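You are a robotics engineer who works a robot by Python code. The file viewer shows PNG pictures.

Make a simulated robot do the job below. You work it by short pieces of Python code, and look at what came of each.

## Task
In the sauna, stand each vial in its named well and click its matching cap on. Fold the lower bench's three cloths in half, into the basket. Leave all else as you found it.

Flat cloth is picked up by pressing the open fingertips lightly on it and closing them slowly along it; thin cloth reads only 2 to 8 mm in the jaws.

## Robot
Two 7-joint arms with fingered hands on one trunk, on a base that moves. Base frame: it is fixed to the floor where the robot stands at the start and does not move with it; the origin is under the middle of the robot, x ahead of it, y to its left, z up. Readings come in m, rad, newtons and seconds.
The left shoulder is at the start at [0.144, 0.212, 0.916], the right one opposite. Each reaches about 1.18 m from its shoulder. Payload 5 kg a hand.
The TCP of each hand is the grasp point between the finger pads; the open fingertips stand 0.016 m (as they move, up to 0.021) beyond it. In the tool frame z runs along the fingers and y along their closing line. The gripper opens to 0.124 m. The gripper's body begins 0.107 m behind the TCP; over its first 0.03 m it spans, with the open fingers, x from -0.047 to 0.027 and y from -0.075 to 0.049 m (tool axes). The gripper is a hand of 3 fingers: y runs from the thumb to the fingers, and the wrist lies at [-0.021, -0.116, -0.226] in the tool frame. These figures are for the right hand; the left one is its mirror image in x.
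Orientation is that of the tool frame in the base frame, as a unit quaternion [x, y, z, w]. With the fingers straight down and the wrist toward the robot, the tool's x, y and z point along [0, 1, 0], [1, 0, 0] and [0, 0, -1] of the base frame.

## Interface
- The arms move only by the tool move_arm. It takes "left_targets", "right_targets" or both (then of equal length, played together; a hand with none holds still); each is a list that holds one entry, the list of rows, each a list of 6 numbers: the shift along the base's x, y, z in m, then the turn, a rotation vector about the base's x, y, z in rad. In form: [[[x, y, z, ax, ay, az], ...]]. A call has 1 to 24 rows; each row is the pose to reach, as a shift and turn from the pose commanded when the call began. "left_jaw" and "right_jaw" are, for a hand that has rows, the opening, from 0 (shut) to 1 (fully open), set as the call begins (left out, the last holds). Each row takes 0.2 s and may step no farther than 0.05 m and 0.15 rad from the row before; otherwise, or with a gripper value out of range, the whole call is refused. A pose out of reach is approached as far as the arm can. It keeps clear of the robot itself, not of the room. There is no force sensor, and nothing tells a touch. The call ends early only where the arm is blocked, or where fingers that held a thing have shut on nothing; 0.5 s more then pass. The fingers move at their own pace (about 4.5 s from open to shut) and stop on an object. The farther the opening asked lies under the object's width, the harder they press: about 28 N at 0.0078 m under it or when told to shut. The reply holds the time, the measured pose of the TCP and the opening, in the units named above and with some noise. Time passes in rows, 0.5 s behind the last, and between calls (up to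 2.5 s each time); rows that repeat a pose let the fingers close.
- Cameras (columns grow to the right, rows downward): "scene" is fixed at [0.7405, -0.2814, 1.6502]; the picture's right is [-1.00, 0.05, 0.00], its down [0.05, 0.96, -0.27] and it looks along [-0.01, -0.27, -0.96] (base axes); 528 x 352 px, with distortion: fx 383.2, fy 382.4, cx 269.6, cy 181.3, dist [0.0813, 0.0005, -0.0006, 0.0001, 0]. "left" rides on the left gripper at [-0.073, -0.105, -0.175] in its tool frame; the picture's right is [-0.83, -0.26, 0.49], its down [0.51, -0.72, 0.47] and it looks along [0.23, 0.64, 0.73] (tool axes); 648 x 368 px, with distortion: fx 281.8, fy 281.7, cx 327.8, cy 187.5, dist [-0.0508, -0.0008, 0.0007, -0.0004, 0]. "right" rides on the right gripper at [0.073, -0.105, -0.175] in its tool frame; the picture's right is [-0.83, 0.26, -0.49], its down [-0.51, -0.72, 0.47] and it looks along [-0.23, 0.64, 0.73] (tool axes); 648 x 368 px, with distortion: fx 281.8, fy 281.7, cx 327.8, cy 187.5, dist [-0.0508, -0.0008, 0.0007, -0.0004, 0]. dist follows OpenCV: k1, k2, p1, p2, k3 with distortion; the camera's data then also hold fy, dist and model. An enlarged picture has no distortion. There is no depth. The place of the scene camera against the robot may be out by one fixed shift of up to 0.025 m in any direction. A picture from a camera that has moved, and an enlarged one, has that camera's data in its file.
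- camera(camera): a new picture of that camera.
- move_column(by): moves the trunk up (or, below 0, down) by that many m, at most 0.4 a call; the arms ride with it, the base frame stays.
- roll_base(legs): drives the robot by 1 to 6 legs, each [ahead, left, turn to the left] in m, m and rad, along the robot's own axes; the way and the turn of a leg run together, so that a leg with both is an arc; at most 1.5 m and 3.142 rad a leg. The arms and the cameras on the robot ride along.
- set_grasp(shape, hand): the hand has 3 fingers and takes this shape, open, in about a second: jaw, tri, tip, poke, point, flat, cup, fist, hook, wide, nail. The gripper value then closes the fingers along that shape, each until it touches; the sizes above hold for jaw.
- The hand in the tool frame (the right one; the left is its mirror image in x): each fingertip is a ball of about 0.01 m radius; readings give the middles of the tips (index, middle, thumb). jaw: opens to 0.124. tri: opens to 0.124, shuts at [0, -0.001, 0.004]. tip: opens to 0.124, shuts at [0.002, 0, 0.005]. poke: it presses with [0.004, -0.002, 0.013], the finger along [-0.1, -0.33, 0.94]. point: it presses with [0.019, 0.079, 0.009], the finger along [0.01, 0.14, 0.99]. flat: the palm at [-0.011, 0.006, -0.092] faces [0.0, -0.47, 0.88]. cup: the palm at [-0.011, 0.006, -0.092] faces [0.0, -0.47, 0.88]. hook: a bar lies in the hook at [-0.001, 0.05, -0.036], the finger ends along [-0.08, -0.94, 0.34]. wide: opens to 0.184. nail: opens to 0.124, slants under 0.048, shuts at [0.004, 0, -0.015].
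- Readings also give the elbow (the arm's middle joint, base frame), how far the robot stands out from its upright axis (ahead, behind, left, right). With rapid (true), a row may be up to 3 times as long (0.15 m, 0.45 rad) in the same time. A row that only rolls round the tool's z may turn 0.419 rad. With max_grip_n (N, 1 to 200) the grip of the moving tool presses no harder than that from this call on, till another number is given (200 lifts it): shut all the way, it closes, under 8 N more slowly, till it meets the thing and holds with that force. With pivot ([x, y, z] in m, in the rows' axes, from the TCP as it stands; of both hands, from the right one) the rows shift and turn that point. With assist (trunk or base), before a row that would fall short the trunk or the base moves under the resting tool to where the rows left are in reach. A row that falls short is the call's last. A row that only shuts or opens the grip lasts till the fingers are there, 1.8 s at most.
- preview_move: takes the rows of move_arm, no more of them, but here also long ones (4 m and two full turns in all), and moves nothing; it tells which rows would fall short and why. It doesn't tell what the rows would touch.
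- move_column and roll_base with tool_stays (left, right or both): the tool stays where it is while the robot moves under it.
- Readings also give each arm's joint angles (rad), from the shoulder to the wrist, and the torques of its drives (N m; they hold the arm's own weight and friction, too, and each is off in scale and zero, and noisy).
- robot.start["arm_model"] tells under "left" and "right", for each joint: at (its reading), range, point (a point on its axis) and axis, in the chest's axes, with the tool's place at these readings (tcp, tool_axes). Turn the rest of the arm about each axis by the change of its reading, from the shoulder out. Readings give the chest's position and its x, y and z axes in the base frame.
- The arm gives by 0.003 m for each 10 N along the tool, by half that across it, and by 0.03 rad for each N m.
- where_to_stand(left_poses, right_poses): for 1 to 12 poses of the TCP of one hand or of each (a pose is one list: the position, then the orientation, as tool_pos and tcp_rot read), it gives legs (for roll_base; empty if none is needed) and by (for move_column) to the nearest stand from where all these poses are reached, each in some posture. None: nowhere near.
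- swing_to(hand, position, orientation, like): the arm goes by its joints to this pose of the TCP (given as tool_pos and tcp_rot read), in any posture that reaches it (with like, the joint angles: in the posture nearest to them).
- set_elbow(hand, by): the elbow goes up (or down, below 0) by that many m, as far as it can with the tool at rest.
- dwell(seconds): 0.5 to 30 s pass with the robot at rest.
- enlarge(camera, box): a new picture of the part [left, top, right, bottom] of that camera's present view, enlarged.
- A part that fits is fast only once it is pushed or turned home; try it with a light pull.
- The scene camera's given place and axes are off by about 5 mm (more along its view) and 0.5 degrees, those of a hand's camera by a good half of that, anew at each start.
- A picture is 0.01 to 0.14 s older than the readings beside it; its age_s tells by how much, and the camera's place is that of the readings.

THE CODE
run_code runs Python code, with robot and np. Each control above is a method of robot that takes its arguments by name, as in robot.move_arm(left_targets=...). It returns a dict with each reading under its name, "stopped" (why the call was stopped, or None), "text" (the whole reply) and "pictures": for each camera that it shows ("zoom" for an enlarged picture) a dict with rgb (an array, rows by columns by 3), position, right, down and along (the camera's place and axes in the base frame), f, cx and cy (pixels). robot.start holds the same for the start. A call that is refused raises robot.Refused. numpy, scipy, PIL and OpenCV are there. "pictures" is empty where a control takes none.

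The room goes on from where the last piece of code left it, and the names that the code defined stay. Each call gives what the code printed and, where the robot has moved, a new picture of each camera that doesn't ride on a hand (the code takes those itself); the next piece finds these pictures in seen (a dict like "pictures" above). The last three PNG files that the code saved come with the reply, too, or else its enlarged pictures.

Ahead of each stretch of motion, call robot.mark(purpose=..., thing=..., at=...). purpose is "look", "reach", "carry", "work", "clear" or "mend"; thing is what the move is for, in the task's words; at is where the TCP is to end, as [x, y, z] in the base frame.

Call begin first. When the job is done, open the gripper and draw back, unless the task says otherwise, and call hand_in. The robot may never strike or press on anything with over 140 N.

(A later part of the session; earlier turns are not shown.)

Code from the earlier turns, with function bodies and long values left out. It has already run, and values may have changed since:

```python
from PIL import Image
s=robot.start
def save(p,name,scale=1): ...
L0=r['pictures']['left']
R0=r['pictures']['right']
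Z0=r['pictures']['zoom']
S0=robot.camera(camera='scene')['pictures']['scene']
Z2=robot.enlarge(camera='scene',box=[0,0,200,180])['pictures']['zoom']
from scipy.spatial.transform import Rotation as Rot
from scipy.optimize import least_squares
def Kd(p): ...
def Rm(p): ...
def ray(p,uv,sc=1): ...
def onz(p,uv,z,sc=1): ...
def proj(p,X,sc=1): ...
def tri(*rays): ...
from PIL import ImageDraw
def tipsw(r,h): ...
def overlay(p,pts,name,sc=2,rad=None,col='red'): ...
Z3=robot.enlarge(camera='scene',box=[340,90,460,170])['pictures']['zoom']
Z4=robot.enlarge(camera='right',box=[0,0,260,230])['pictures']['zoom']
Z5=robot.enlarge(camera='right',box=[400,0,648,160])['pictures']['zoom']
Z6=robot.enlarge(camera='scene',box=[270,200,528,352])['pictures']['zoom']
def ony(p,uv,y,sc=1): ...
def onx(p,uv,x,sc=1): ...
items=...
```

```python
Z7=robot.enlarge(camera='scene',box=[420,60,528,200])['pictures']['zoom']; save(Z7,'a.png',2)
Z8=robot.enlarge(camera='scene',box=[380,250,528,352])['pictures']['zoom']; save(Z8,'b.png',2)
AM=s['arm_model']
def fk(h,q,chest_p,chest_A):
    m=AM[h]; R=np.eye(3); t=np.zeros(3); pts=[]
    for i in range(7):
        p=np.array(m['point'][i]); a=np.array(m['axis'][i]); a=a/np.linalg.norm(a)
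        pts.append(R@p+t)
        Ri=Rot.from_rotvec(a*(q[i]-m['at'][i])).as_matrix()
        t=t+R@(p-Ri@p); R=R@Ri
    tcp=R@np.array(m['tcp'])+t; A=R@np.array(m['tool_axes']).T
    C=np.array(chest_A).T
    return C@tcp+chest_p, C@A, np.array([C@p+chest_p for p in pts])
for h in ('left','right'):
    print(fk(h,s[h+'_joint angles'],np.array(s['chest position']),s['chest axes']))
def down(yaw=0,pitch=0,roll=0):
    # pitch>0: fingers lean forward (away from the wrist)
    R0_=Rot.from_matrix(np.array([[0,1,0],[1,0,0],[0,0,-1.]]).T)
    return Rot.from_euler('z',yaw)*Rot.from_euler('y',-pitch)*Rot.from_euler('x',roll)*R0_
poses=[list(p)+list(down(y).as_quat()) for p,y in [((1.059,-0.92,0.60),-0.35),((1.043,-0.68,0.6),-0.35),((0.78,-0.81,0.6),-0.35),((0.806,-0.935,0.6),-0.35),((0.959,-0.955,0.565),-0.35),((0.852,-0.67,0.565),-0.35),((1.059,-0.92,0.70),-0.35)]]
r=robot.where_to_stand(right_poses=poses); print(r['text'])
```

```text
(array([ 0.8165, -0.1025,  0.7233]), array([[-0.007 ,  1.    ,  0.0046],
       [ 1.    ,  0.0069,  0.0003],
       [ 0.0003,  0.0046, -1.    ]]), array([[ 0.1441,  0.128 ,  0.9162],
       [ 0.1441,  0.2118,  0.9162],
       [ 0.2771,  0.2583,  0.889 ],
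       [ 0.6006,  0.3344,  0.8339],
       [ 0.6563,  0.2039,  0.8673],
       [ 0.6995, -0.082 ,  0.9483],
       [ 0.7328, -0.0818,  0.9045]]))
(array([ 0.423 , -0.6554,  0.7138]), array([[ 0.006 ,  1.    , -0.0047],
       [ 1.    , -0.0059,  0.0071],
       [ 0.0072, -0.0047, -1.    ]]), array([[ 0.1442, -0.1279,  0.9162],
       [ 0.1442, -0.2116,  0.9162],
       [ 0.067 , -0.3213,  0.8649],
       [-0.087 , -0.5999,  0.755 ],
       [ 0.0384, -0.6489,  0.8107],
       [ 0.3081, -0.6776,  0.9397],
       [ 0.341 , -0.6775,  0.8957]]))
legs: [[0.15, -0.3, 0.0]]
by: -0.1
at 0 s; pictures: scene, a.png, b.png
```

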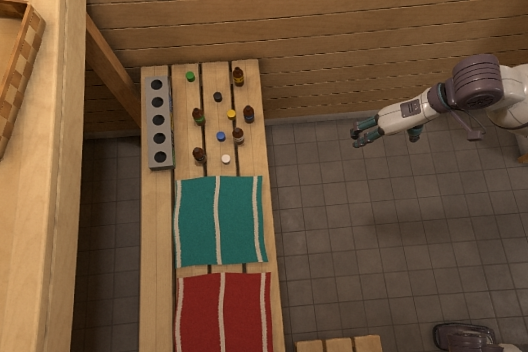

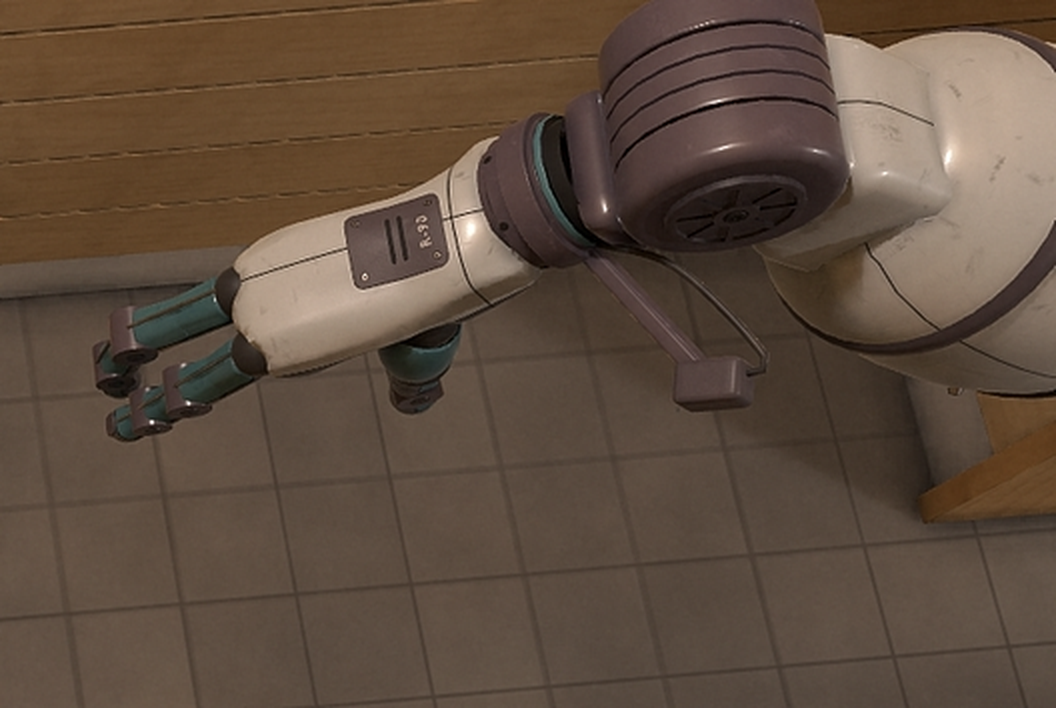

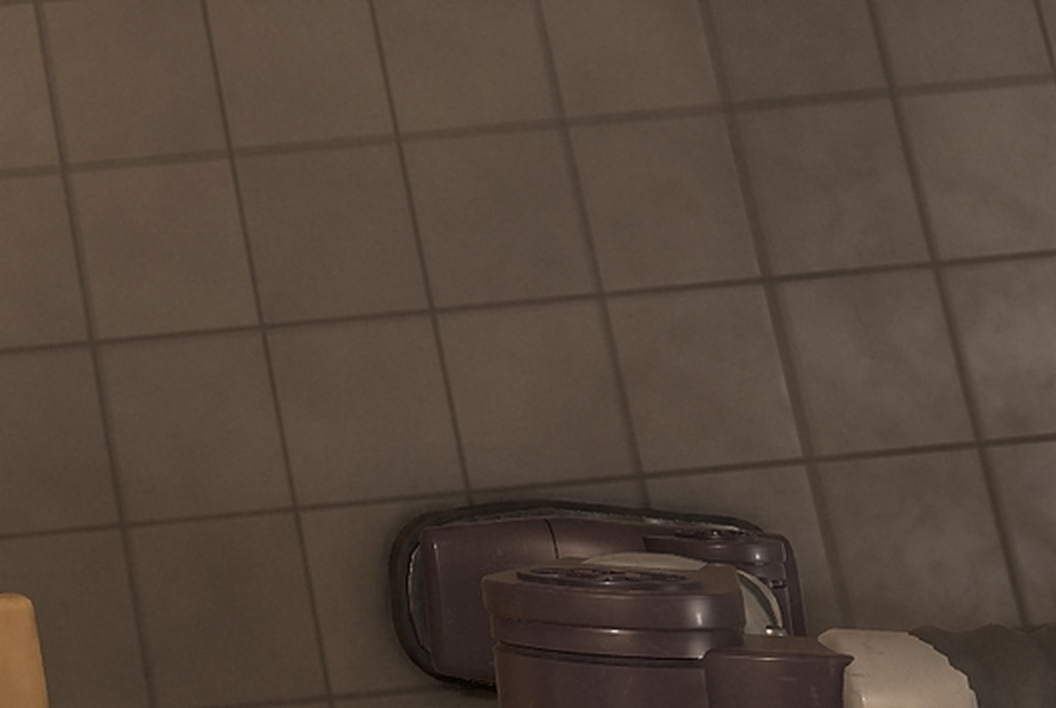

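```python
last=dict(s); LOG=[]
def upd(r):
    global last
    last={**last,**{k:v for k,v in r.items() if k!='pictures'}}; return r
def pose(h): return np.array(last[h+'_tool_pos'],float),Rot.from_quat(last[h+'_tcp_rot'])
CMD={h:pose(h) for h in ('left','right')}
def sync(hs=('left','right')):
    for h in hs: CMD[h]=pose(h)
def dense(start,wps,blend=0.03):
    # polyline with rounded corners; returns arrays of points, rotations and arc 'cost'
    from scipy.spatial.transform import Slerp
    P=[np.array(start[0],float)]+[np.array(w[0],float) for w in wps]
    Rs=[start[1]]
    for w in wps: Rs.append(w[1] if len(w)>1 and w[1] is not None else Rs[-1])
    seg=[max(np.linalg.norm(P[i+1]-P[i]),(Rs[i+1]*Rs[i].inv()).magnitude()/3.0,1e-5) for i in range(len(P)-1)]
    S=np.r_[0,np.cumsum(seg)]; sl=Slerp(S,Rot.concatenate(Rs)); P=np.array(P)
    lin=lambda x: np.array([np.interp(x,S,P[:,k]) for k in range(3)])
    def f(x):
        x=min(max(x,0),S[-1])
        for i in range(1,len(S)-1):
            b=min(blend,seg[i-1]/2,seg[i]/2)
            if abs(x-S[i])<b:
                t=(x-S[i]+b)/(2*b); return (1-t)**2*lin(S[i]-b)+2*t*(1-t)*P[i]+t*t*lin(S[i]+b),sl(x)
        return lin(x),sl(x)
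    return f,S[-1]
def prof(L,v,v0=None,v1=None,acc=0.015):
    v0=min(v,0.015) if v0 is None else v0; v1=min(v,0.008) if v1 is None else v1
    for n in range(1,200):
        st=np.array([min(v,v0+acc*i,v1+acc*(n-1-i)) for i in range(n)])
        if st.sum()>=L-1e-9: return np.cumsum(st)/st.sum()
def rows_of(h,poses):
    p0,R0_=CMD[h]
    return [[float(x) for x in list(p-p0)+list((R*R0_.inv()).as_rotvec())] for p,R in poses]
def brief(r,hs=('left','right')):
    for h in hs:
        R=Rot.from_quat(last[h+'_tcp_rot'])
        print(h,'pos',np.array(last[h+'_tool_pos']),'cmd',CMD[h][0],'ypr',(R*down().inv()).as_euler('ZYX').round(3),'w',last[h+'_width'],'elbow',last[h+'_elbow'])
    print('t',last['t'],'stopped',r.get('stopped'),'base',last['robot x, y, heading'],'chest',last['chest position'])
def play(PL,jaw={},quiet=False,**kw):
    n=len(next(iter(PL.values()))); i=0
    while i<n:
        m=n-i if n-i<=24 else 24
        a={}
        for h in PL:
            a[h+'_targets']=[rows_of(h,PL[h][i:i+m])]
            if h in jaw and jaw[h] is not None: a[h+'_jaw']=float(jaw[h])
        r=upd(robot.move_arm(**a,**kw)); LOG.append(r['text'])
        for h in PL: CMD[h]=PL[h][i+m-1]
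        if r['stopped']:
            print('STOPPED',r['text']); sync(PL.keys()); break
        i+=m
    if not quiet: brief(r,PL.keys())
    return r
def plan(W,v=0.04,v0=None,v1=None,blend=0.03,hold=0,pre=0):
    F={h:dense(CMD[h],W[h],blend) for h in W}
    fr=prof(max(L for f,L in F.values()),v,v0,v1)
    fr=np.r_[[0]*pre,fr,[1]*hold]
    return {h:[F[h][0](x*F[h][1]) for x in fr] for h in W}
def go(h,wps,jaw=None,v=0.04,v0=None,v1=None,blend=0.03,hold=0,pre=0,**kw):
    return play(plan({h:wps},v,v0,v1,blend,hold,pre),{h:jaw},**kw)
def preview(W,**kw):
    PL=plan(W,**kw); a={}
    for h in PL:
        rr=rows_of(h,PL[h]); idx=np.unique(np.linspace(0,len(rr)-1,min(24,len(rr))).round().astype(int)); a[h+'_targets']=[[rr[i] for i in idx]]
    r=robot.preview_move(**a); print(r['text']); return r
def J(w): return float(np.clip(w/0.124,0,1))
PICS={}
def cam(name,h='right'):
    r=robot.camera(camera=h); p=r['pictures'][h]; p['cam']=h; p['rd']=dict(last); PICS[name]=p; return p
def zoom(name,h,box):
    r=robot.enlarge(camera=h,box=[int(round(x)) for x in box]); p=r['pictures']['zoom']; p['cam']=h; p['rd']=dict(last); PICS[name]=p; return p
preview({'right':[((0.63,-0.53,0.74),down(-0.3))]})
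robot.mark(purpose='reach',thing='SMOKE vial',at=[0.813,-0.738,0.60])
r=go('right',[((0.63,-0.53,0.74),down(-0.3))],jaw=J(0.06))
print(r['text'])
RA=cam('RA'); save(RA,'a.png',2)
```

```text
every row is in reach
right fingertips at the last pose, as now bent (base frame): [[0.701, -0.542, 0.736], [0.694, -0.566, 0.735], [0.561, -0.509, 0.738]]
right pos [ 0.6301 -0.53    0.7402] cmd [ 0.63 -0.53  0.74] ypr [-0.298  0.002  0.004] w 0.0601 elbow [0.1151, -0.6889, 0.878]
t 2.3 stopped None base [-0.0038, -0.0027, 0.002] chest [0.1297, 0.0001, 0.9306]
t: 2.3
left_tool_pos: [0.8168, -0.1026, 0.724]
left_tcp_rot: [0.705, 0.71, 0.002, 0.002]
left_width: 0.1239
left_shape: jaw
left_fingertips: [[-0.0089, 0.0711, 0.0042], [0.0161, 0.0711, 0.0051], [-0.0002, -0.0715, 0.0021]]
left_joint angles: [2.147, 0.33, -1.265, 1.799, 0.784, -1.702, 1.292]
left_joint torques: [41.98, -0.99, 6.71, -0.08, -1.76, 0.6, -0.21]
left_elbow: [0.5998, 0.3339, 0.8341]
right_tool_pos: [0.6301, -0.53, 0.7402]
right_tcp_rot: [0.804, 0.594, 0.001, -0.002]
right_width: 0.0601
right_shape: jaw
right_fingertips: [[0.0082, 0.039, 0.0053], [-0.0149, 0.0399, 0.0049], [0.0003, -0.0414, 0.003]]
right_joint angles: [-0.18, 1.405, 1.14, 2.201, 1.143, -1.309, 0.803]
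right_joint torques: [10.35, 21.12, 16.49, 0.04, -0.81, 1.01, 0.4]
right_elbow: [0.1151, -0.6889, 0.878]
right joints allow a turn about the tool's z of: [2.094, -3.665]
trunk travel left (down, up): [-0.116, 0.447]
robot x, y, heading: [-0.0038, -0.0027, 0.002]
stands out: [0.91, 0.3, 0.41, 0.77]
chest position: [0.1297, 0.0001, 0.9306]
chest axes: [[0.7126, 0.0, -0.7015], [0.0, 1.0, 0.0], [0.7015, 0.0, 0.7126]]
at 2 s; pictures: scene, a.png
```

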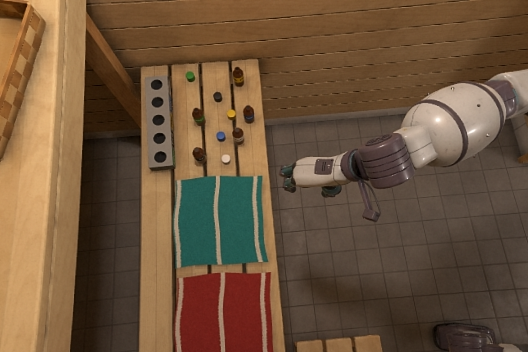

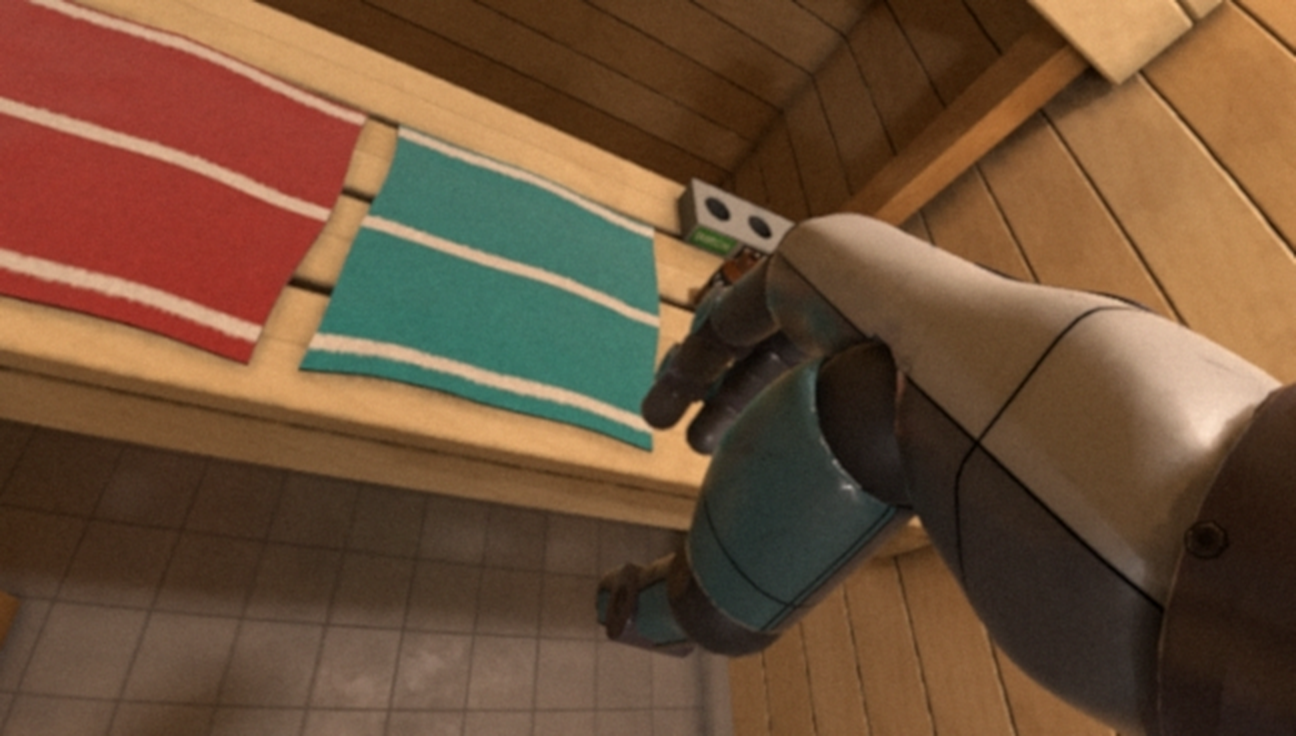

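```python
for nm,b in {'SZ1':[140,70,228,128],'SZ2':[140,118,228,176],'SZ3':[190,60,278,118],'SZ4':[190,112,278,170]}.items(): zoom(nm,'scene',b)
zoom('RAz1','right',[310,70,430,160])
robot.mark(purpose='reach',thing='SMOKE vial',at=[0.78,-0.73,0.74])
r=upd(robot.roll_base(legs=[[0.15,-0.2,0]])); sync(); brief(r); print(r['stands out'])
RB=cam('RB'); save(RB,'a.png',2)
save(PICS['SZ2'],'b.png',2); save(PICS['SZ4'],'c.png',2)
```

```text
left pos [ 0.9632 -0.2967  0.7232] cmd [ 0.9632 -0.2967  0.7232] ypr [ 0.006 -0.006 -0.   ] w 0.1239 elbow [0.7471, 0.141, 0.834]
right pos [ 0.7757 -0.7238  0.7394] cmd [ 0.7757 -0.7238  0.7394] ypr [-0.301  0.003  0.002] w 0.0601 elbow [0.2599, -0.8821, 0.8779]
t 10.6 stopped stopped in leg 1: the robot was blocked; the commanded pose is now the measured one base [0.1481, -0.1948, -0.001] chest [0.2763, -0.1928, 0.9306]
[0.91, 0.3, 0.41, 0.77]
at 11 s; pictures: scene, a.png, b.png, c.png
```

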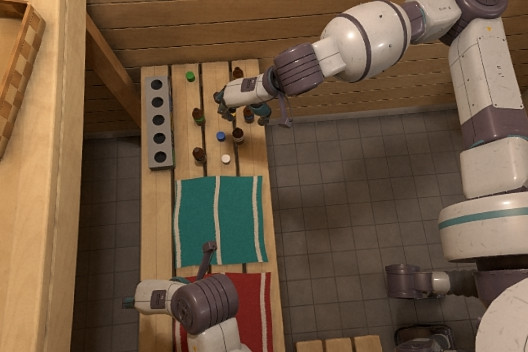

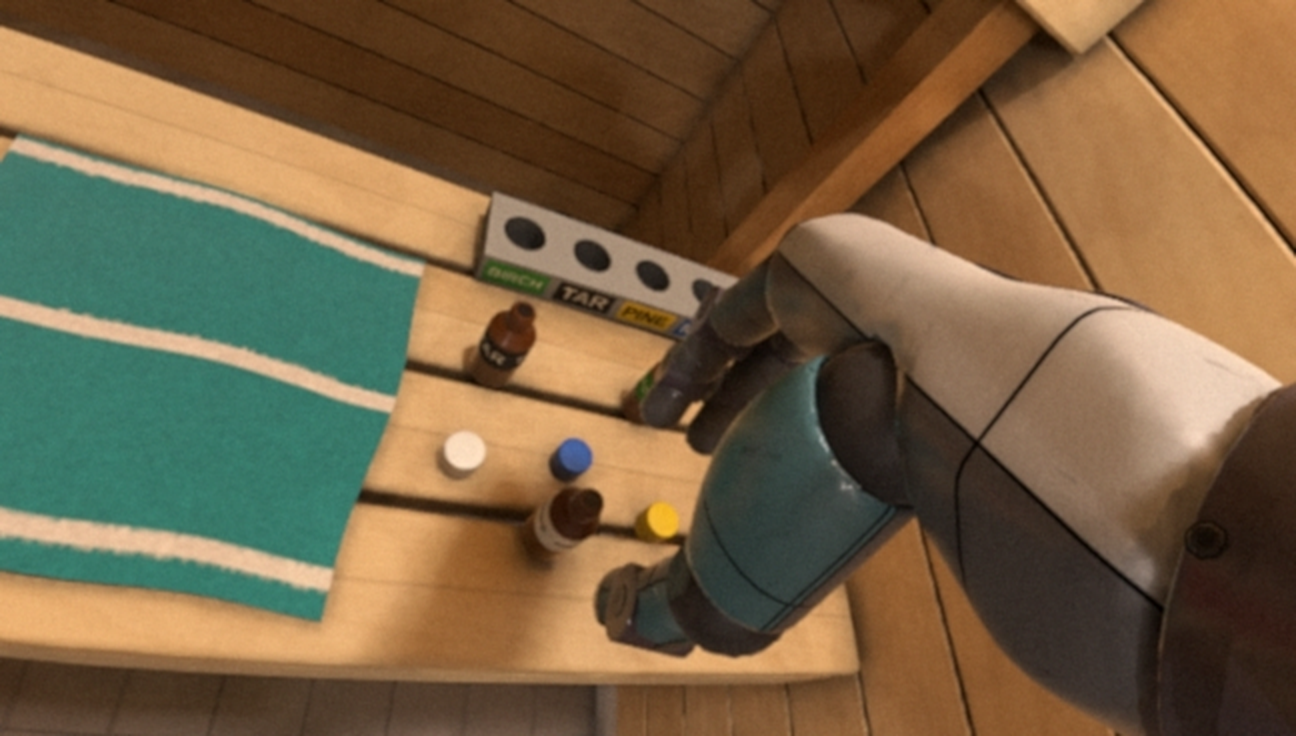

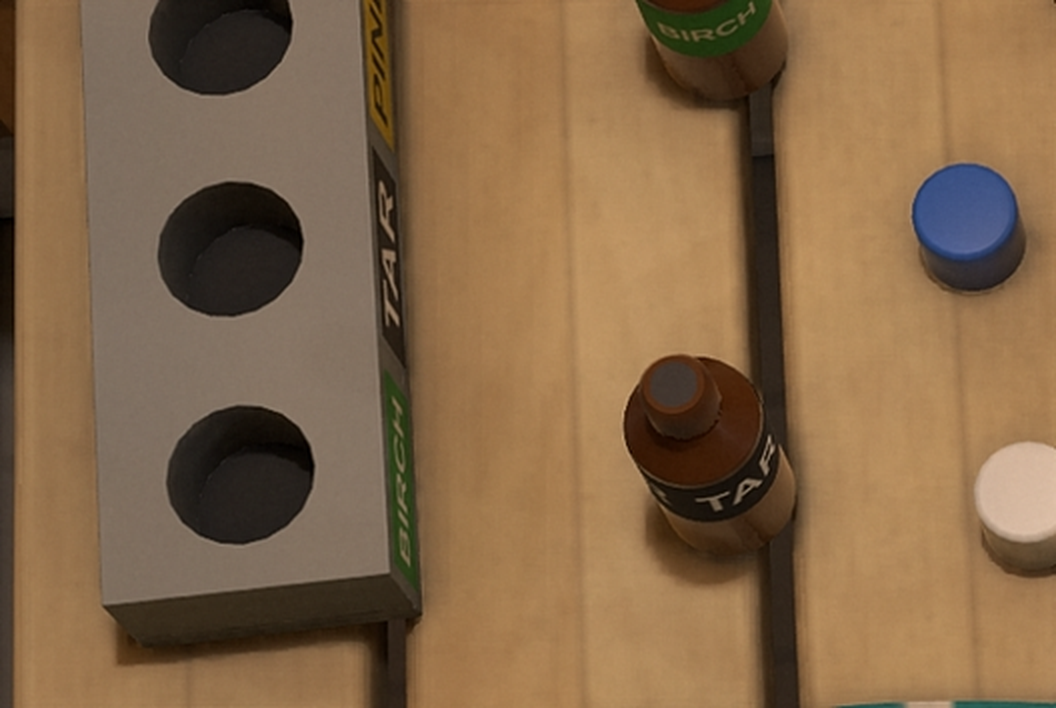

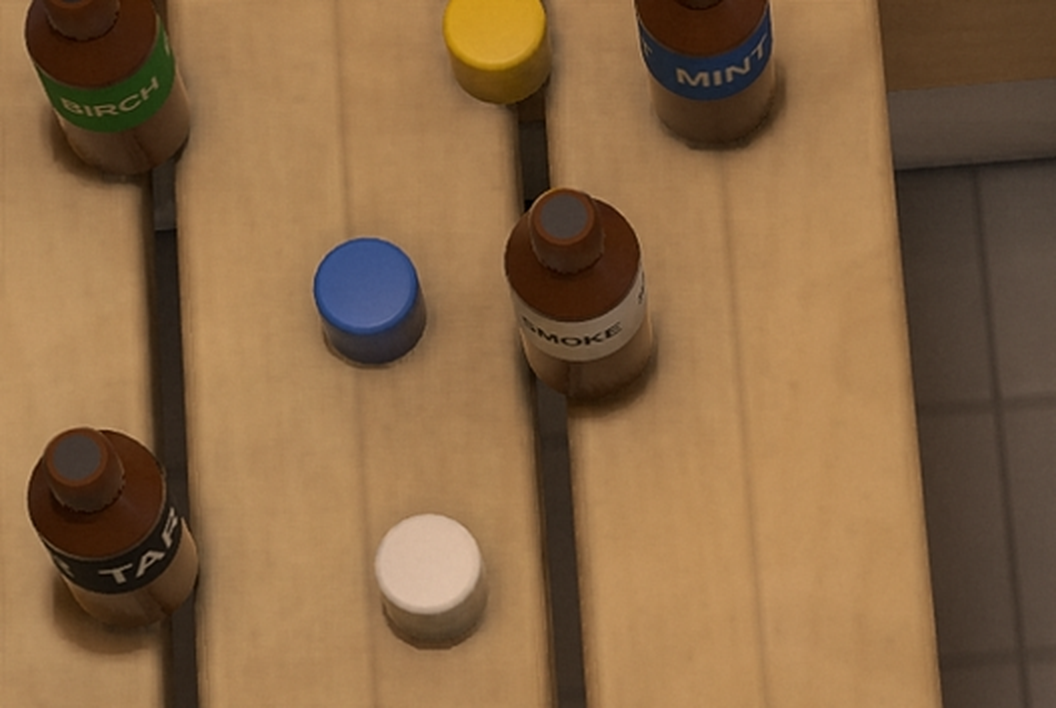

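```python
print(r['text'])
Za=zoom('tmp','scene',[270,200,528,352]); save(Za,'a.png',2)
Zb=zoom('tmp','scene',[330,0,528,130]); save(Zb,'b.png',2)
LB=cam('LB','left'); save(LB,'c.png',2)
for uv in [(858,672)]: print('bench corner',onz(RB,uv,0.552,2))
print(tri(ray(RB,(858,668),2),ray(Z0,(815,48),2)))
print('fascia corner',tri(ray(RB,(1076,53),2),ray(RA,(1118,84),2),ray(Z5,(800,170),2)))
```

```text
t: 10.6
left_tool_pos: [0.9632, -0.2967, 0.7232]
left_tcp_rot: [0.705, 0.709, 0.002, 0.002]
left_width: 0.1239
left_shape: jaw
left_fingertips: [[-0.0089, 0.0711, 0.0042], [0.0161, 0.0711, 0.0051], [-0.0002, -0.0715, 0.0021]]
left_joint angles: [2.147, 0.33, -1.265, 1.799, 0.784, -1.702, 1.292]
left_joint torques: [43.38, -1.45, 5.48, -0.15, -1.7, 0.34, -0.32]
left_elbow: [0.7471, 0.141, 0.834]
right_tool_pos: [0.7757, -0.7238, 0.7394]
right_tcp_rot: [0.805, 0.593, 0.0, -0.002]
right_width: 0.0601
right_shape: jaw
right_fingertips: [[0.0082, 0.039, 0.0053], [-0.0149, 0.0399, 0.0049], [0.0003, -0.0414, 0.003]]
right_joint angles: [-0.18, 1.407, 1.14, 2.201, 1.145, -1.309, 0.803]
right_joint torques: [11.5, 22.04, 17.04, -0.08, -0.79, 1.04, 0.25]
right_elbow: [0.2599, -0.8821, 0.8779]
trunk travel left (down, up): [-0.117, 0.447]
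robot x, y, heading: [0.1481, -0.1948, -0.001]
stands out: [0.91, 0.3, 0.41, 0.77]
chest position: [0.2763, -0.1928, 0.9306]
chest axes: [[0.7121, -0.001, -0.7021], [0.0018, 1.0, 0.0004], [0.7021, -0.0015, 0.7121]]
stopped in leg 1: the robot was blocked; the commanded pose is now the measured one
bench corner [ 0.7389 -1.0143  0.552 ]
(array([ 0.7415, -0.9993,  0.5659]), [0.0014, 0.0014])
fascia corner (array([ 1.1104, -0.9898,  0.887 ]), [0.0028, 0.0023, 0.0043])
at 11 s; pictures: a.png, b.png, c.png
```

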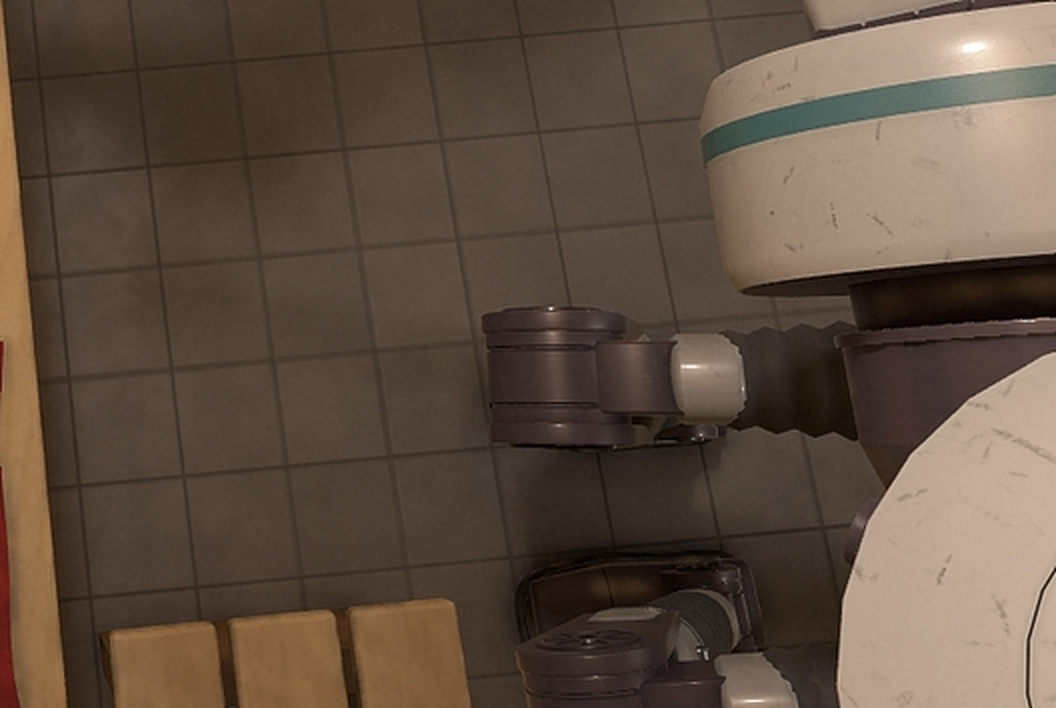

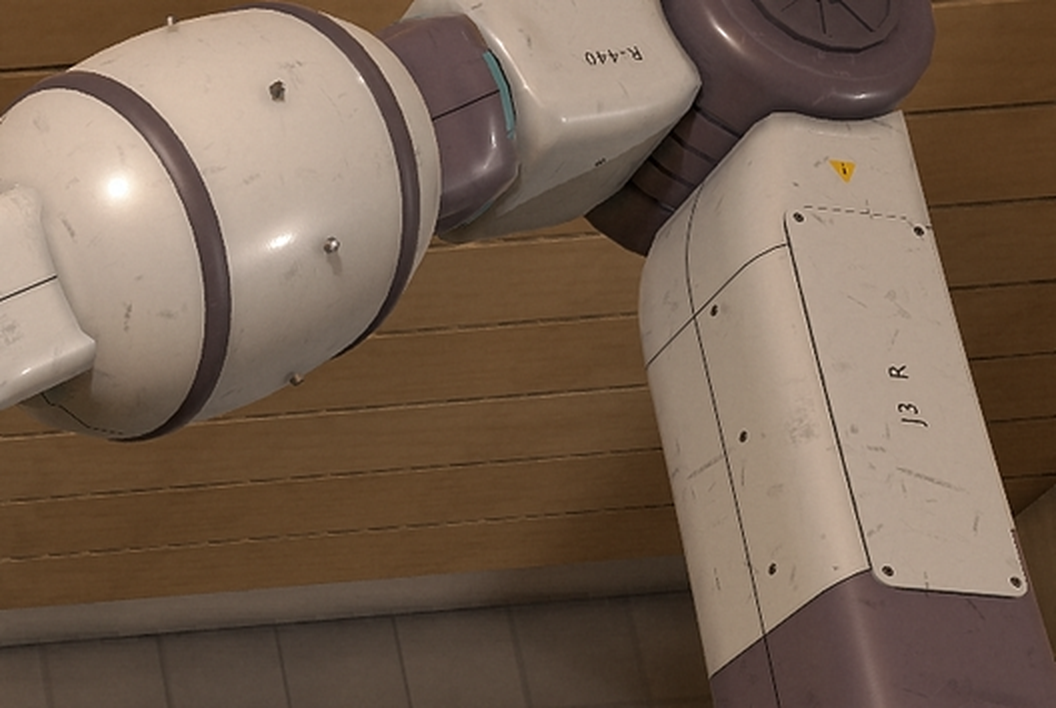

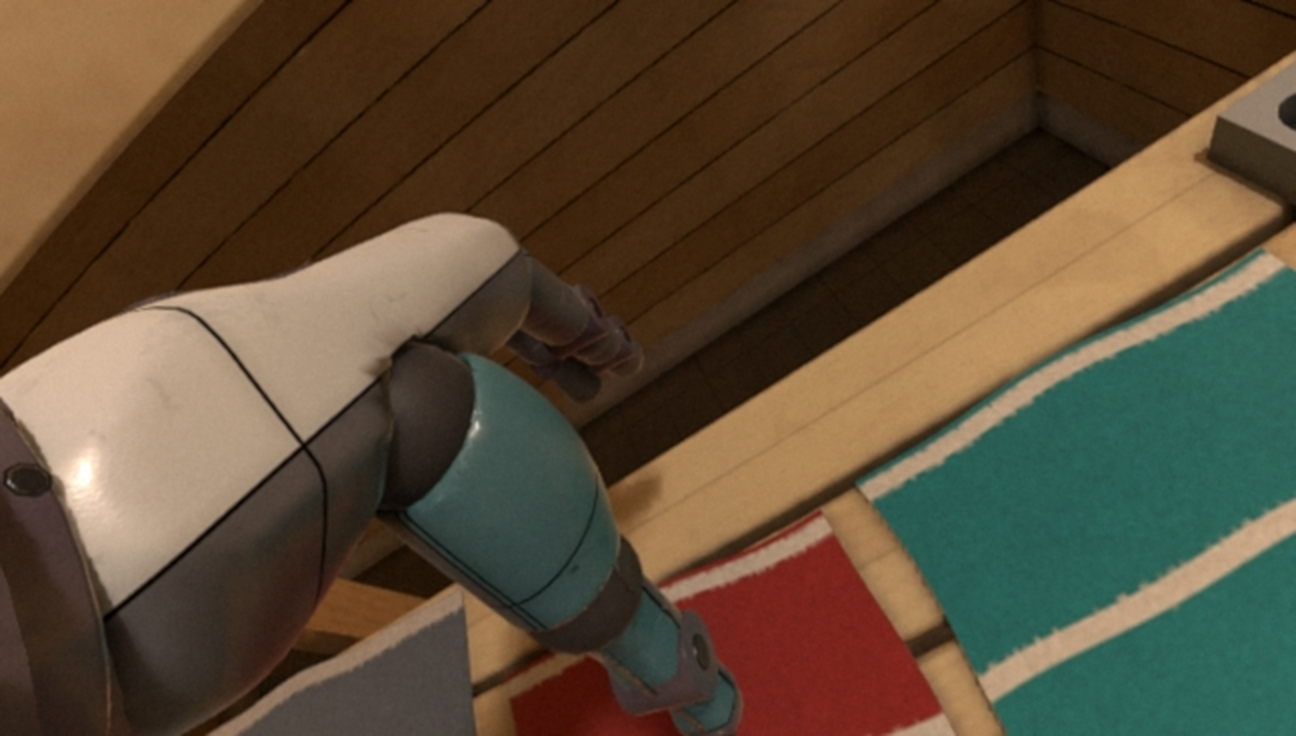

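```python
o,v=ray(Z6,(728,592),2); o=o+np.array([0.1466,-0.1929,0])
print('right knee outer front',tri((o,v),ray(Za,(483,318),2)))
for z in (0.3,0.4,0.45): print(z,onz(Za,(483,380),z,2),onz(Za,(515,660),z,2))
print('left toe',onz(Za,(515,600),0.02,2))
# wall plane from plank lines: triangulate wall features
print('floor corner',tri(ray(RB,(598,735),2),ray(RA,(711,735),2)))
for uv in [(0,645),(690,595)]: print('baseboard foot',onz(Zb,uv,0,2))
for nm,b in {'RBz1':[230,80,370,200],'RBz2':[210,200,350,290]}.items(): p=zoom(nm,'right',b)
save(PICS['RBz1'],'a.png',2); save(PICS['RBz2'],'b.png',2)
print(PICS['RBz1']['rgb'].shape,PICS['RBz1']['f'],PICS['RBz2']['rgb'].shape,PICS['RBz2']['f'])
```

```text
right knee outer front (array([ 0.3862, -0.3346,  0.4453]), [0.0005, 0.0005])
0.3 [ 0.3494 -0.2928  0.3   ] [ 0.352  -0.0839  0.3   ]
0.4 [ 0.3784 -0.292   0.4   ] [ 0.3808 -0.0986  0.4   ]
0.45 [ 0.3928 -0.2916  0.45  ] [ 0.3952 -0.1059  0.45  ]
left toe [ 0.2644 -0.0949  0.02  ]
floor corner (array([ 0.6215, -1.0136,  0.049 ]), [0.0715, 0.0715])
baseboard foot [ 0.4296 -1.033   0.    ]
baseboard foot [-0.1654 -1.0504  0.    ]
(372, 648, 3) 861.6 (372, 648, 3) 1145.0
at 11 s; pictures: a.png, b.png
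```

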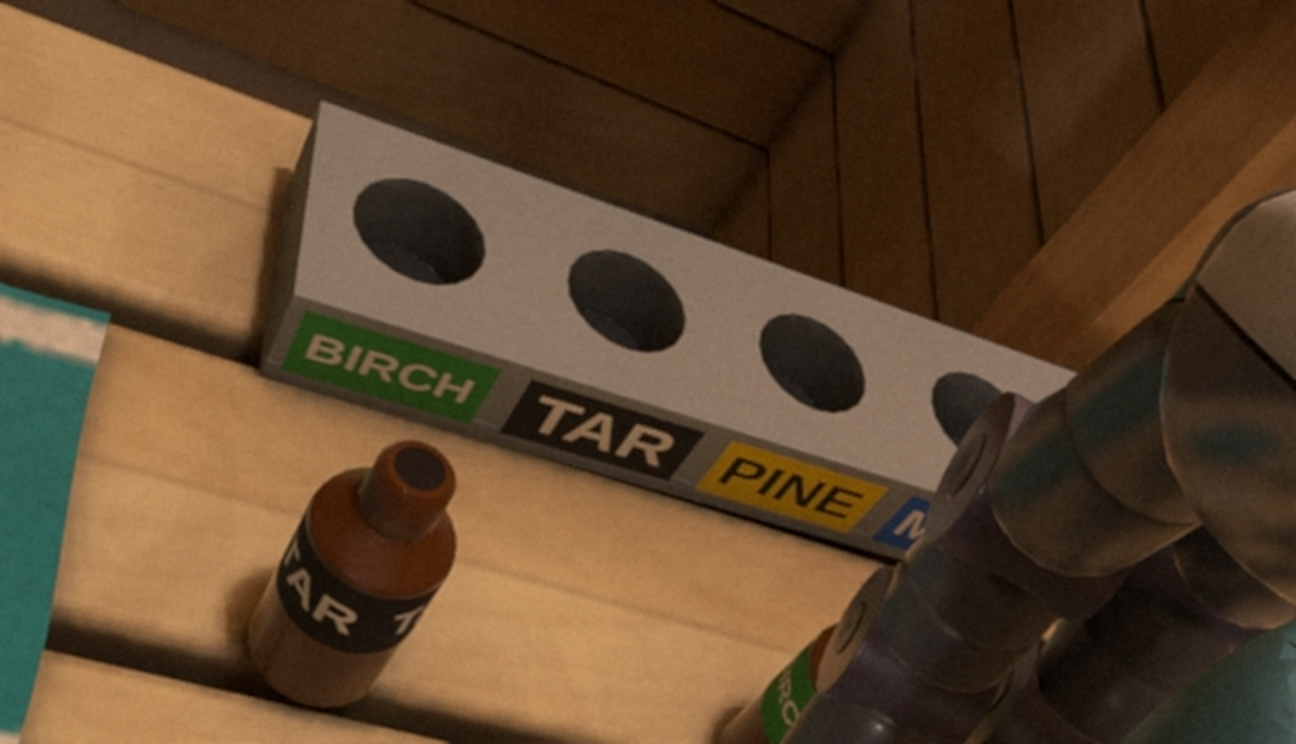

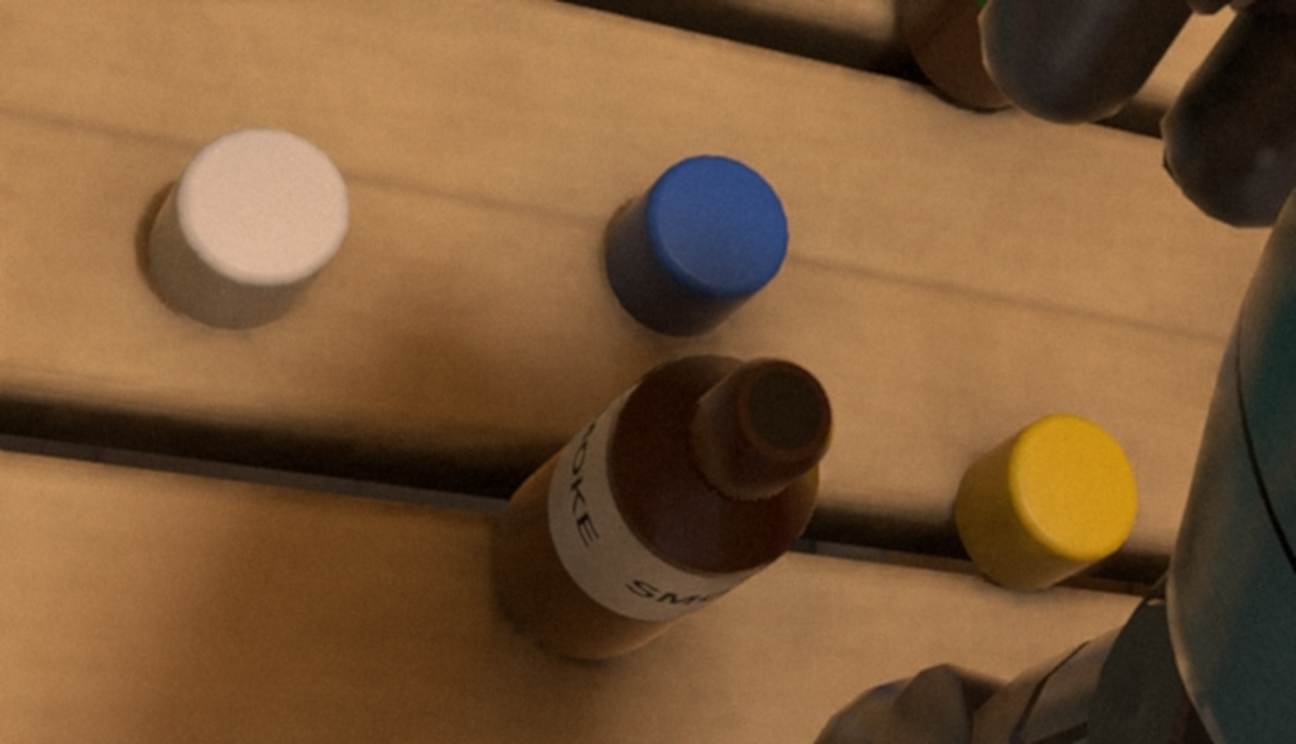

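```python
from scipy.ndimage import map_coordinates, gaussian_filter
def circ(c,r,n=72,th=None):
    th=np.linspace(0,2*np.pi,n,endpoint=False) if th is None else th
    return np.array(c)+r*np.c_[np.cos(th),np.sin(th),0*th]
def fitcircle(p,c0,r0,search=6,sign=0,fixr=False,arc=None,iters=3,sig=1.0):
    """horizontal circle at fixed height; returns centre, radius, rms px, inlier share"""
    img=gaussian_filter(np.asarray(p['rgb'],float),(sig,sig,0)); H,W=img.shape[:2]
    c=np.array(c0,float); r=r0
    th=np.linspace(0,2*np.pi,120,endpoint=False) if arc is None else np.radians(np.linspace(arc[0],arc[1],90))
    for it in range(iters):
        sr=search if it==0 else max(2.0,search/(1+it))
        U=proj(p,circ(c,r,th=th)); T=proj(p,circ(c,r,th=th+0.01))-U
        N=np.c_[T[:,1],-T[:,0]]; N/=np.linalg.norm(N,axis=1)[:,None]
        N*=np.sign(((U-proj(p,c))*N).sum(1))[:,None]
        ts=np.arange(-sr,sr+.01,0.1); Q=U[:,None]+ts[None,:,None]*N[:,None]
        pr=np.stack([map_coordinates(img[...,k],[Q[...,1],Q[...,0]],order=3,mode='nearest') for k in range(3)],-1)
        g=np.gradient(pr,axis=1); G=np.linalg.norm(g,axis=2) if sign==0 else sign*g.sum(2)
        k=G.argmax(1); ok=(k>0)&(k<len(ts)-1)&(U[:,0]>2)&(U[:,0]<W-3)&(U[:,1]>2)&(U[:,1]<H-3)
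        E=U+ts[k][:,None]*N
        def res(x):
            return ((proj(p,circ([x[0],x[1],c[2]],r0 if fixr else x[2],th=th))-E)*N).sum(1)[ok]
        o=least_squares(res,[c[0],c[1],r],loss='cauchy',f_scale=0.4,x_scale=1e-3)
        c[:2]=o.x[:2]; r=r0 if fixr else o.x[2]
    e=res(o.x)
    return c,r,float(np.median(np.abs(e))),float((np.abs(e)<0.7).sum()/len(th))
def drawc(p,circles,name,sc=2,pts=()):
    im=Image.fromarray(np.asarray(p['rgb']).astype(np.uint8)); im=im.resize((im.width*sc,im.height*sc),Image.LANCZOS)
    d=ImageDraw.Draw(im)
    for cr in circles:
        U=proj(p,circ(cr[0],cr[1]),sc); col=cr[2] if len(cr)>2 else 'red'
        for u,v in U: d.ellipse([u-.8,v-.8,u+.8,v+.8],fill=col)
    for X in pts:
        u,v=proj(p,X,sc)[0]; d.line([u-6,v,u+6,v],fill='cyan'); d.line([u,v-6,u,v+6],fill='cyan')
    im.save(name)
OBS=[]  # (picture name, point name, uv of centre, radius/depth)
PICS['Z0']=Z0; Z0['cam']='scene'
def meas(pn,name,uv2,z,r0,add=True,c0=None,**kw):
    p=PICS[pn]; c0=onz(p,uv2,z,2) if c0 is None else c0
    c,r,e,f=fitcircle(p,c0,r0,**kw)
    print(pn,name,c,'r %.4f e %.2f in %.2f'%(r,e,f))
    if add:
        OBS[:]=[o for o in OBS if not(o[0]==pn and o[1]==name)]
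        OBS.append((pn,name,proj(p,c)[0],None if kw.get('fixr') else r/np.dot(c-p['position'],p['along'])))
    return c,r
C=[]
for n,uv in zip(['w1','w2','w3','w4','w5'],[(282,581),(277,479),(273,380),(269,283),(265,190)]): C.append(meas('Z0',n,uv,0.582,0.0178,search=3,sign=1))
for n,uv in [('cw',(638,588)),('cb',(610,462)),('cy',(668,343)),('ck',(594,246)),('cg',(445,137))]: C.append(meas('Z0',n,uv,0.572,0.013,search=2))
for n,uv in [('TAR',(481,542)),('SMOKE',(699,433)),('BIRCH',(477,324)),('MINT',(760,309)),('PINE',(703,100))]: C.append(meas('Z0',n,uv,0.627,0.0057,search=2))
drawc(Z0,C,'a.png',3)
C=[]
for n,uv in zip(['w1','w2','w3'],[(419,231),(627,300),(812,362)]): C.append(meas('RBz1',n,uv,0.582,0.0178,search=4,sign=1))
C.append(meas('RBz1','TAR',(420,467),0.627,0.0057,search=3)); drawc(PICS['RBz1'],C,'b.png')
C=[]
for n,uv in [('cw',(264,206)),('cb',(717,226)),('cy',(1073,488))]: C.append(meas('RBz2',n,uv,0.572,0.013,search=4))
C.append(meas('RBz2','SMOKE',(788,411),0.627,0.0057,search=3)); drawc(PICS['RBz2'],C,'c.png')
```

```text
Z0 w1 [ 1.0424 -0.6749  0.582 ] r 0.0178 e 0.01 in 1.00
Z0 w2 [ 1.0466 -0.7341  0.582 ] r 0.0178 e 0.01 in 1.00
Z0 w3 [ 1.0507 -0.7933  0.582 ] r 0.0178 e 0.00 in 1.00
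Z0 w4 [ 1.0549 -0.8524  0.582 ] r 0.0178 e 0.00 in 1.00
Z0 w5 [ 1.0591 -0.9116  0.582 ] r 0.0178 e 0.00 in 1.00
Z0 cw [ 0.8525 -0.6648  0.572 ] r 0.0126 e 0.10 in 1.00
Z0 cb [ 0.867 -0.74   0.572] r 0.0126 e 0.11 in 0.85
Z0 cy [ 0.833  -0.8103  0.572 ] r 0.0126 e 0.10 in 1.00
Z0 ck [ 0.8743 -0.8732  0.572 ] r 0.0125 e 0.11 in 0.81
Z0 cg [ 0.9596 -0.9473  0.572 ] r 0.0128 e 0.10 in 0.85
Z0 TAR [ 0.9293 -0.6758  0.627 ] r 0.0071 e 0.14 in 0.75
Z0 SMOKE [ 0.8131 -0.7318  0.627 ] r 0.0074 e 0.28 in 0.74
Z0 BIRCH [ 0.9307 -0.8003  0.627 ] r 0.0061 e 0.21 in 0.78
Z0 MINT [ 0.7775 -0.8007  0.627 ] r 0.0066 e 0.36 in 0.63
Z0 PINE [ 0.8067 -0.9295  0.627 ] r 0.0060 e 0.21 in 0.74
RBz1 w1 [ 1.0422 -0.6854  0.582 ] r 0.0178 e 0.10 in 1.00
RBz1 w2 [ 1.046  -0.7449  0.582 ] r 0.0177 e 0.09 in 1.00
RBz1 w3 [ 1.0497 -0.8044  0.582 ] r 0.0177 e 0.10 in 1.00
RBz1 TAR [ 0.9299 -0.6861  0.627 ] r 0.0061 e 0.31 in 0.63
RBz2 cw [ 0.8497 -0.6753  0.572 ] r 0.0128 e 0.20 in 0.99
RBz2 cb [ 0.8637 -0.75    0.572 ] r 0.0129 e 0.10 in 0.73
RBz2 cy [ 0.8297 -0.8203  0.572 ] r 0.0129 e 0.15 in 0.87
RBz2 SMOKE [ 0.8114 -0.7418  0.627 ] r 0.0057 e 0.19 in 0.79
at 11 s; pictures: a.png, b.png, c.png
```

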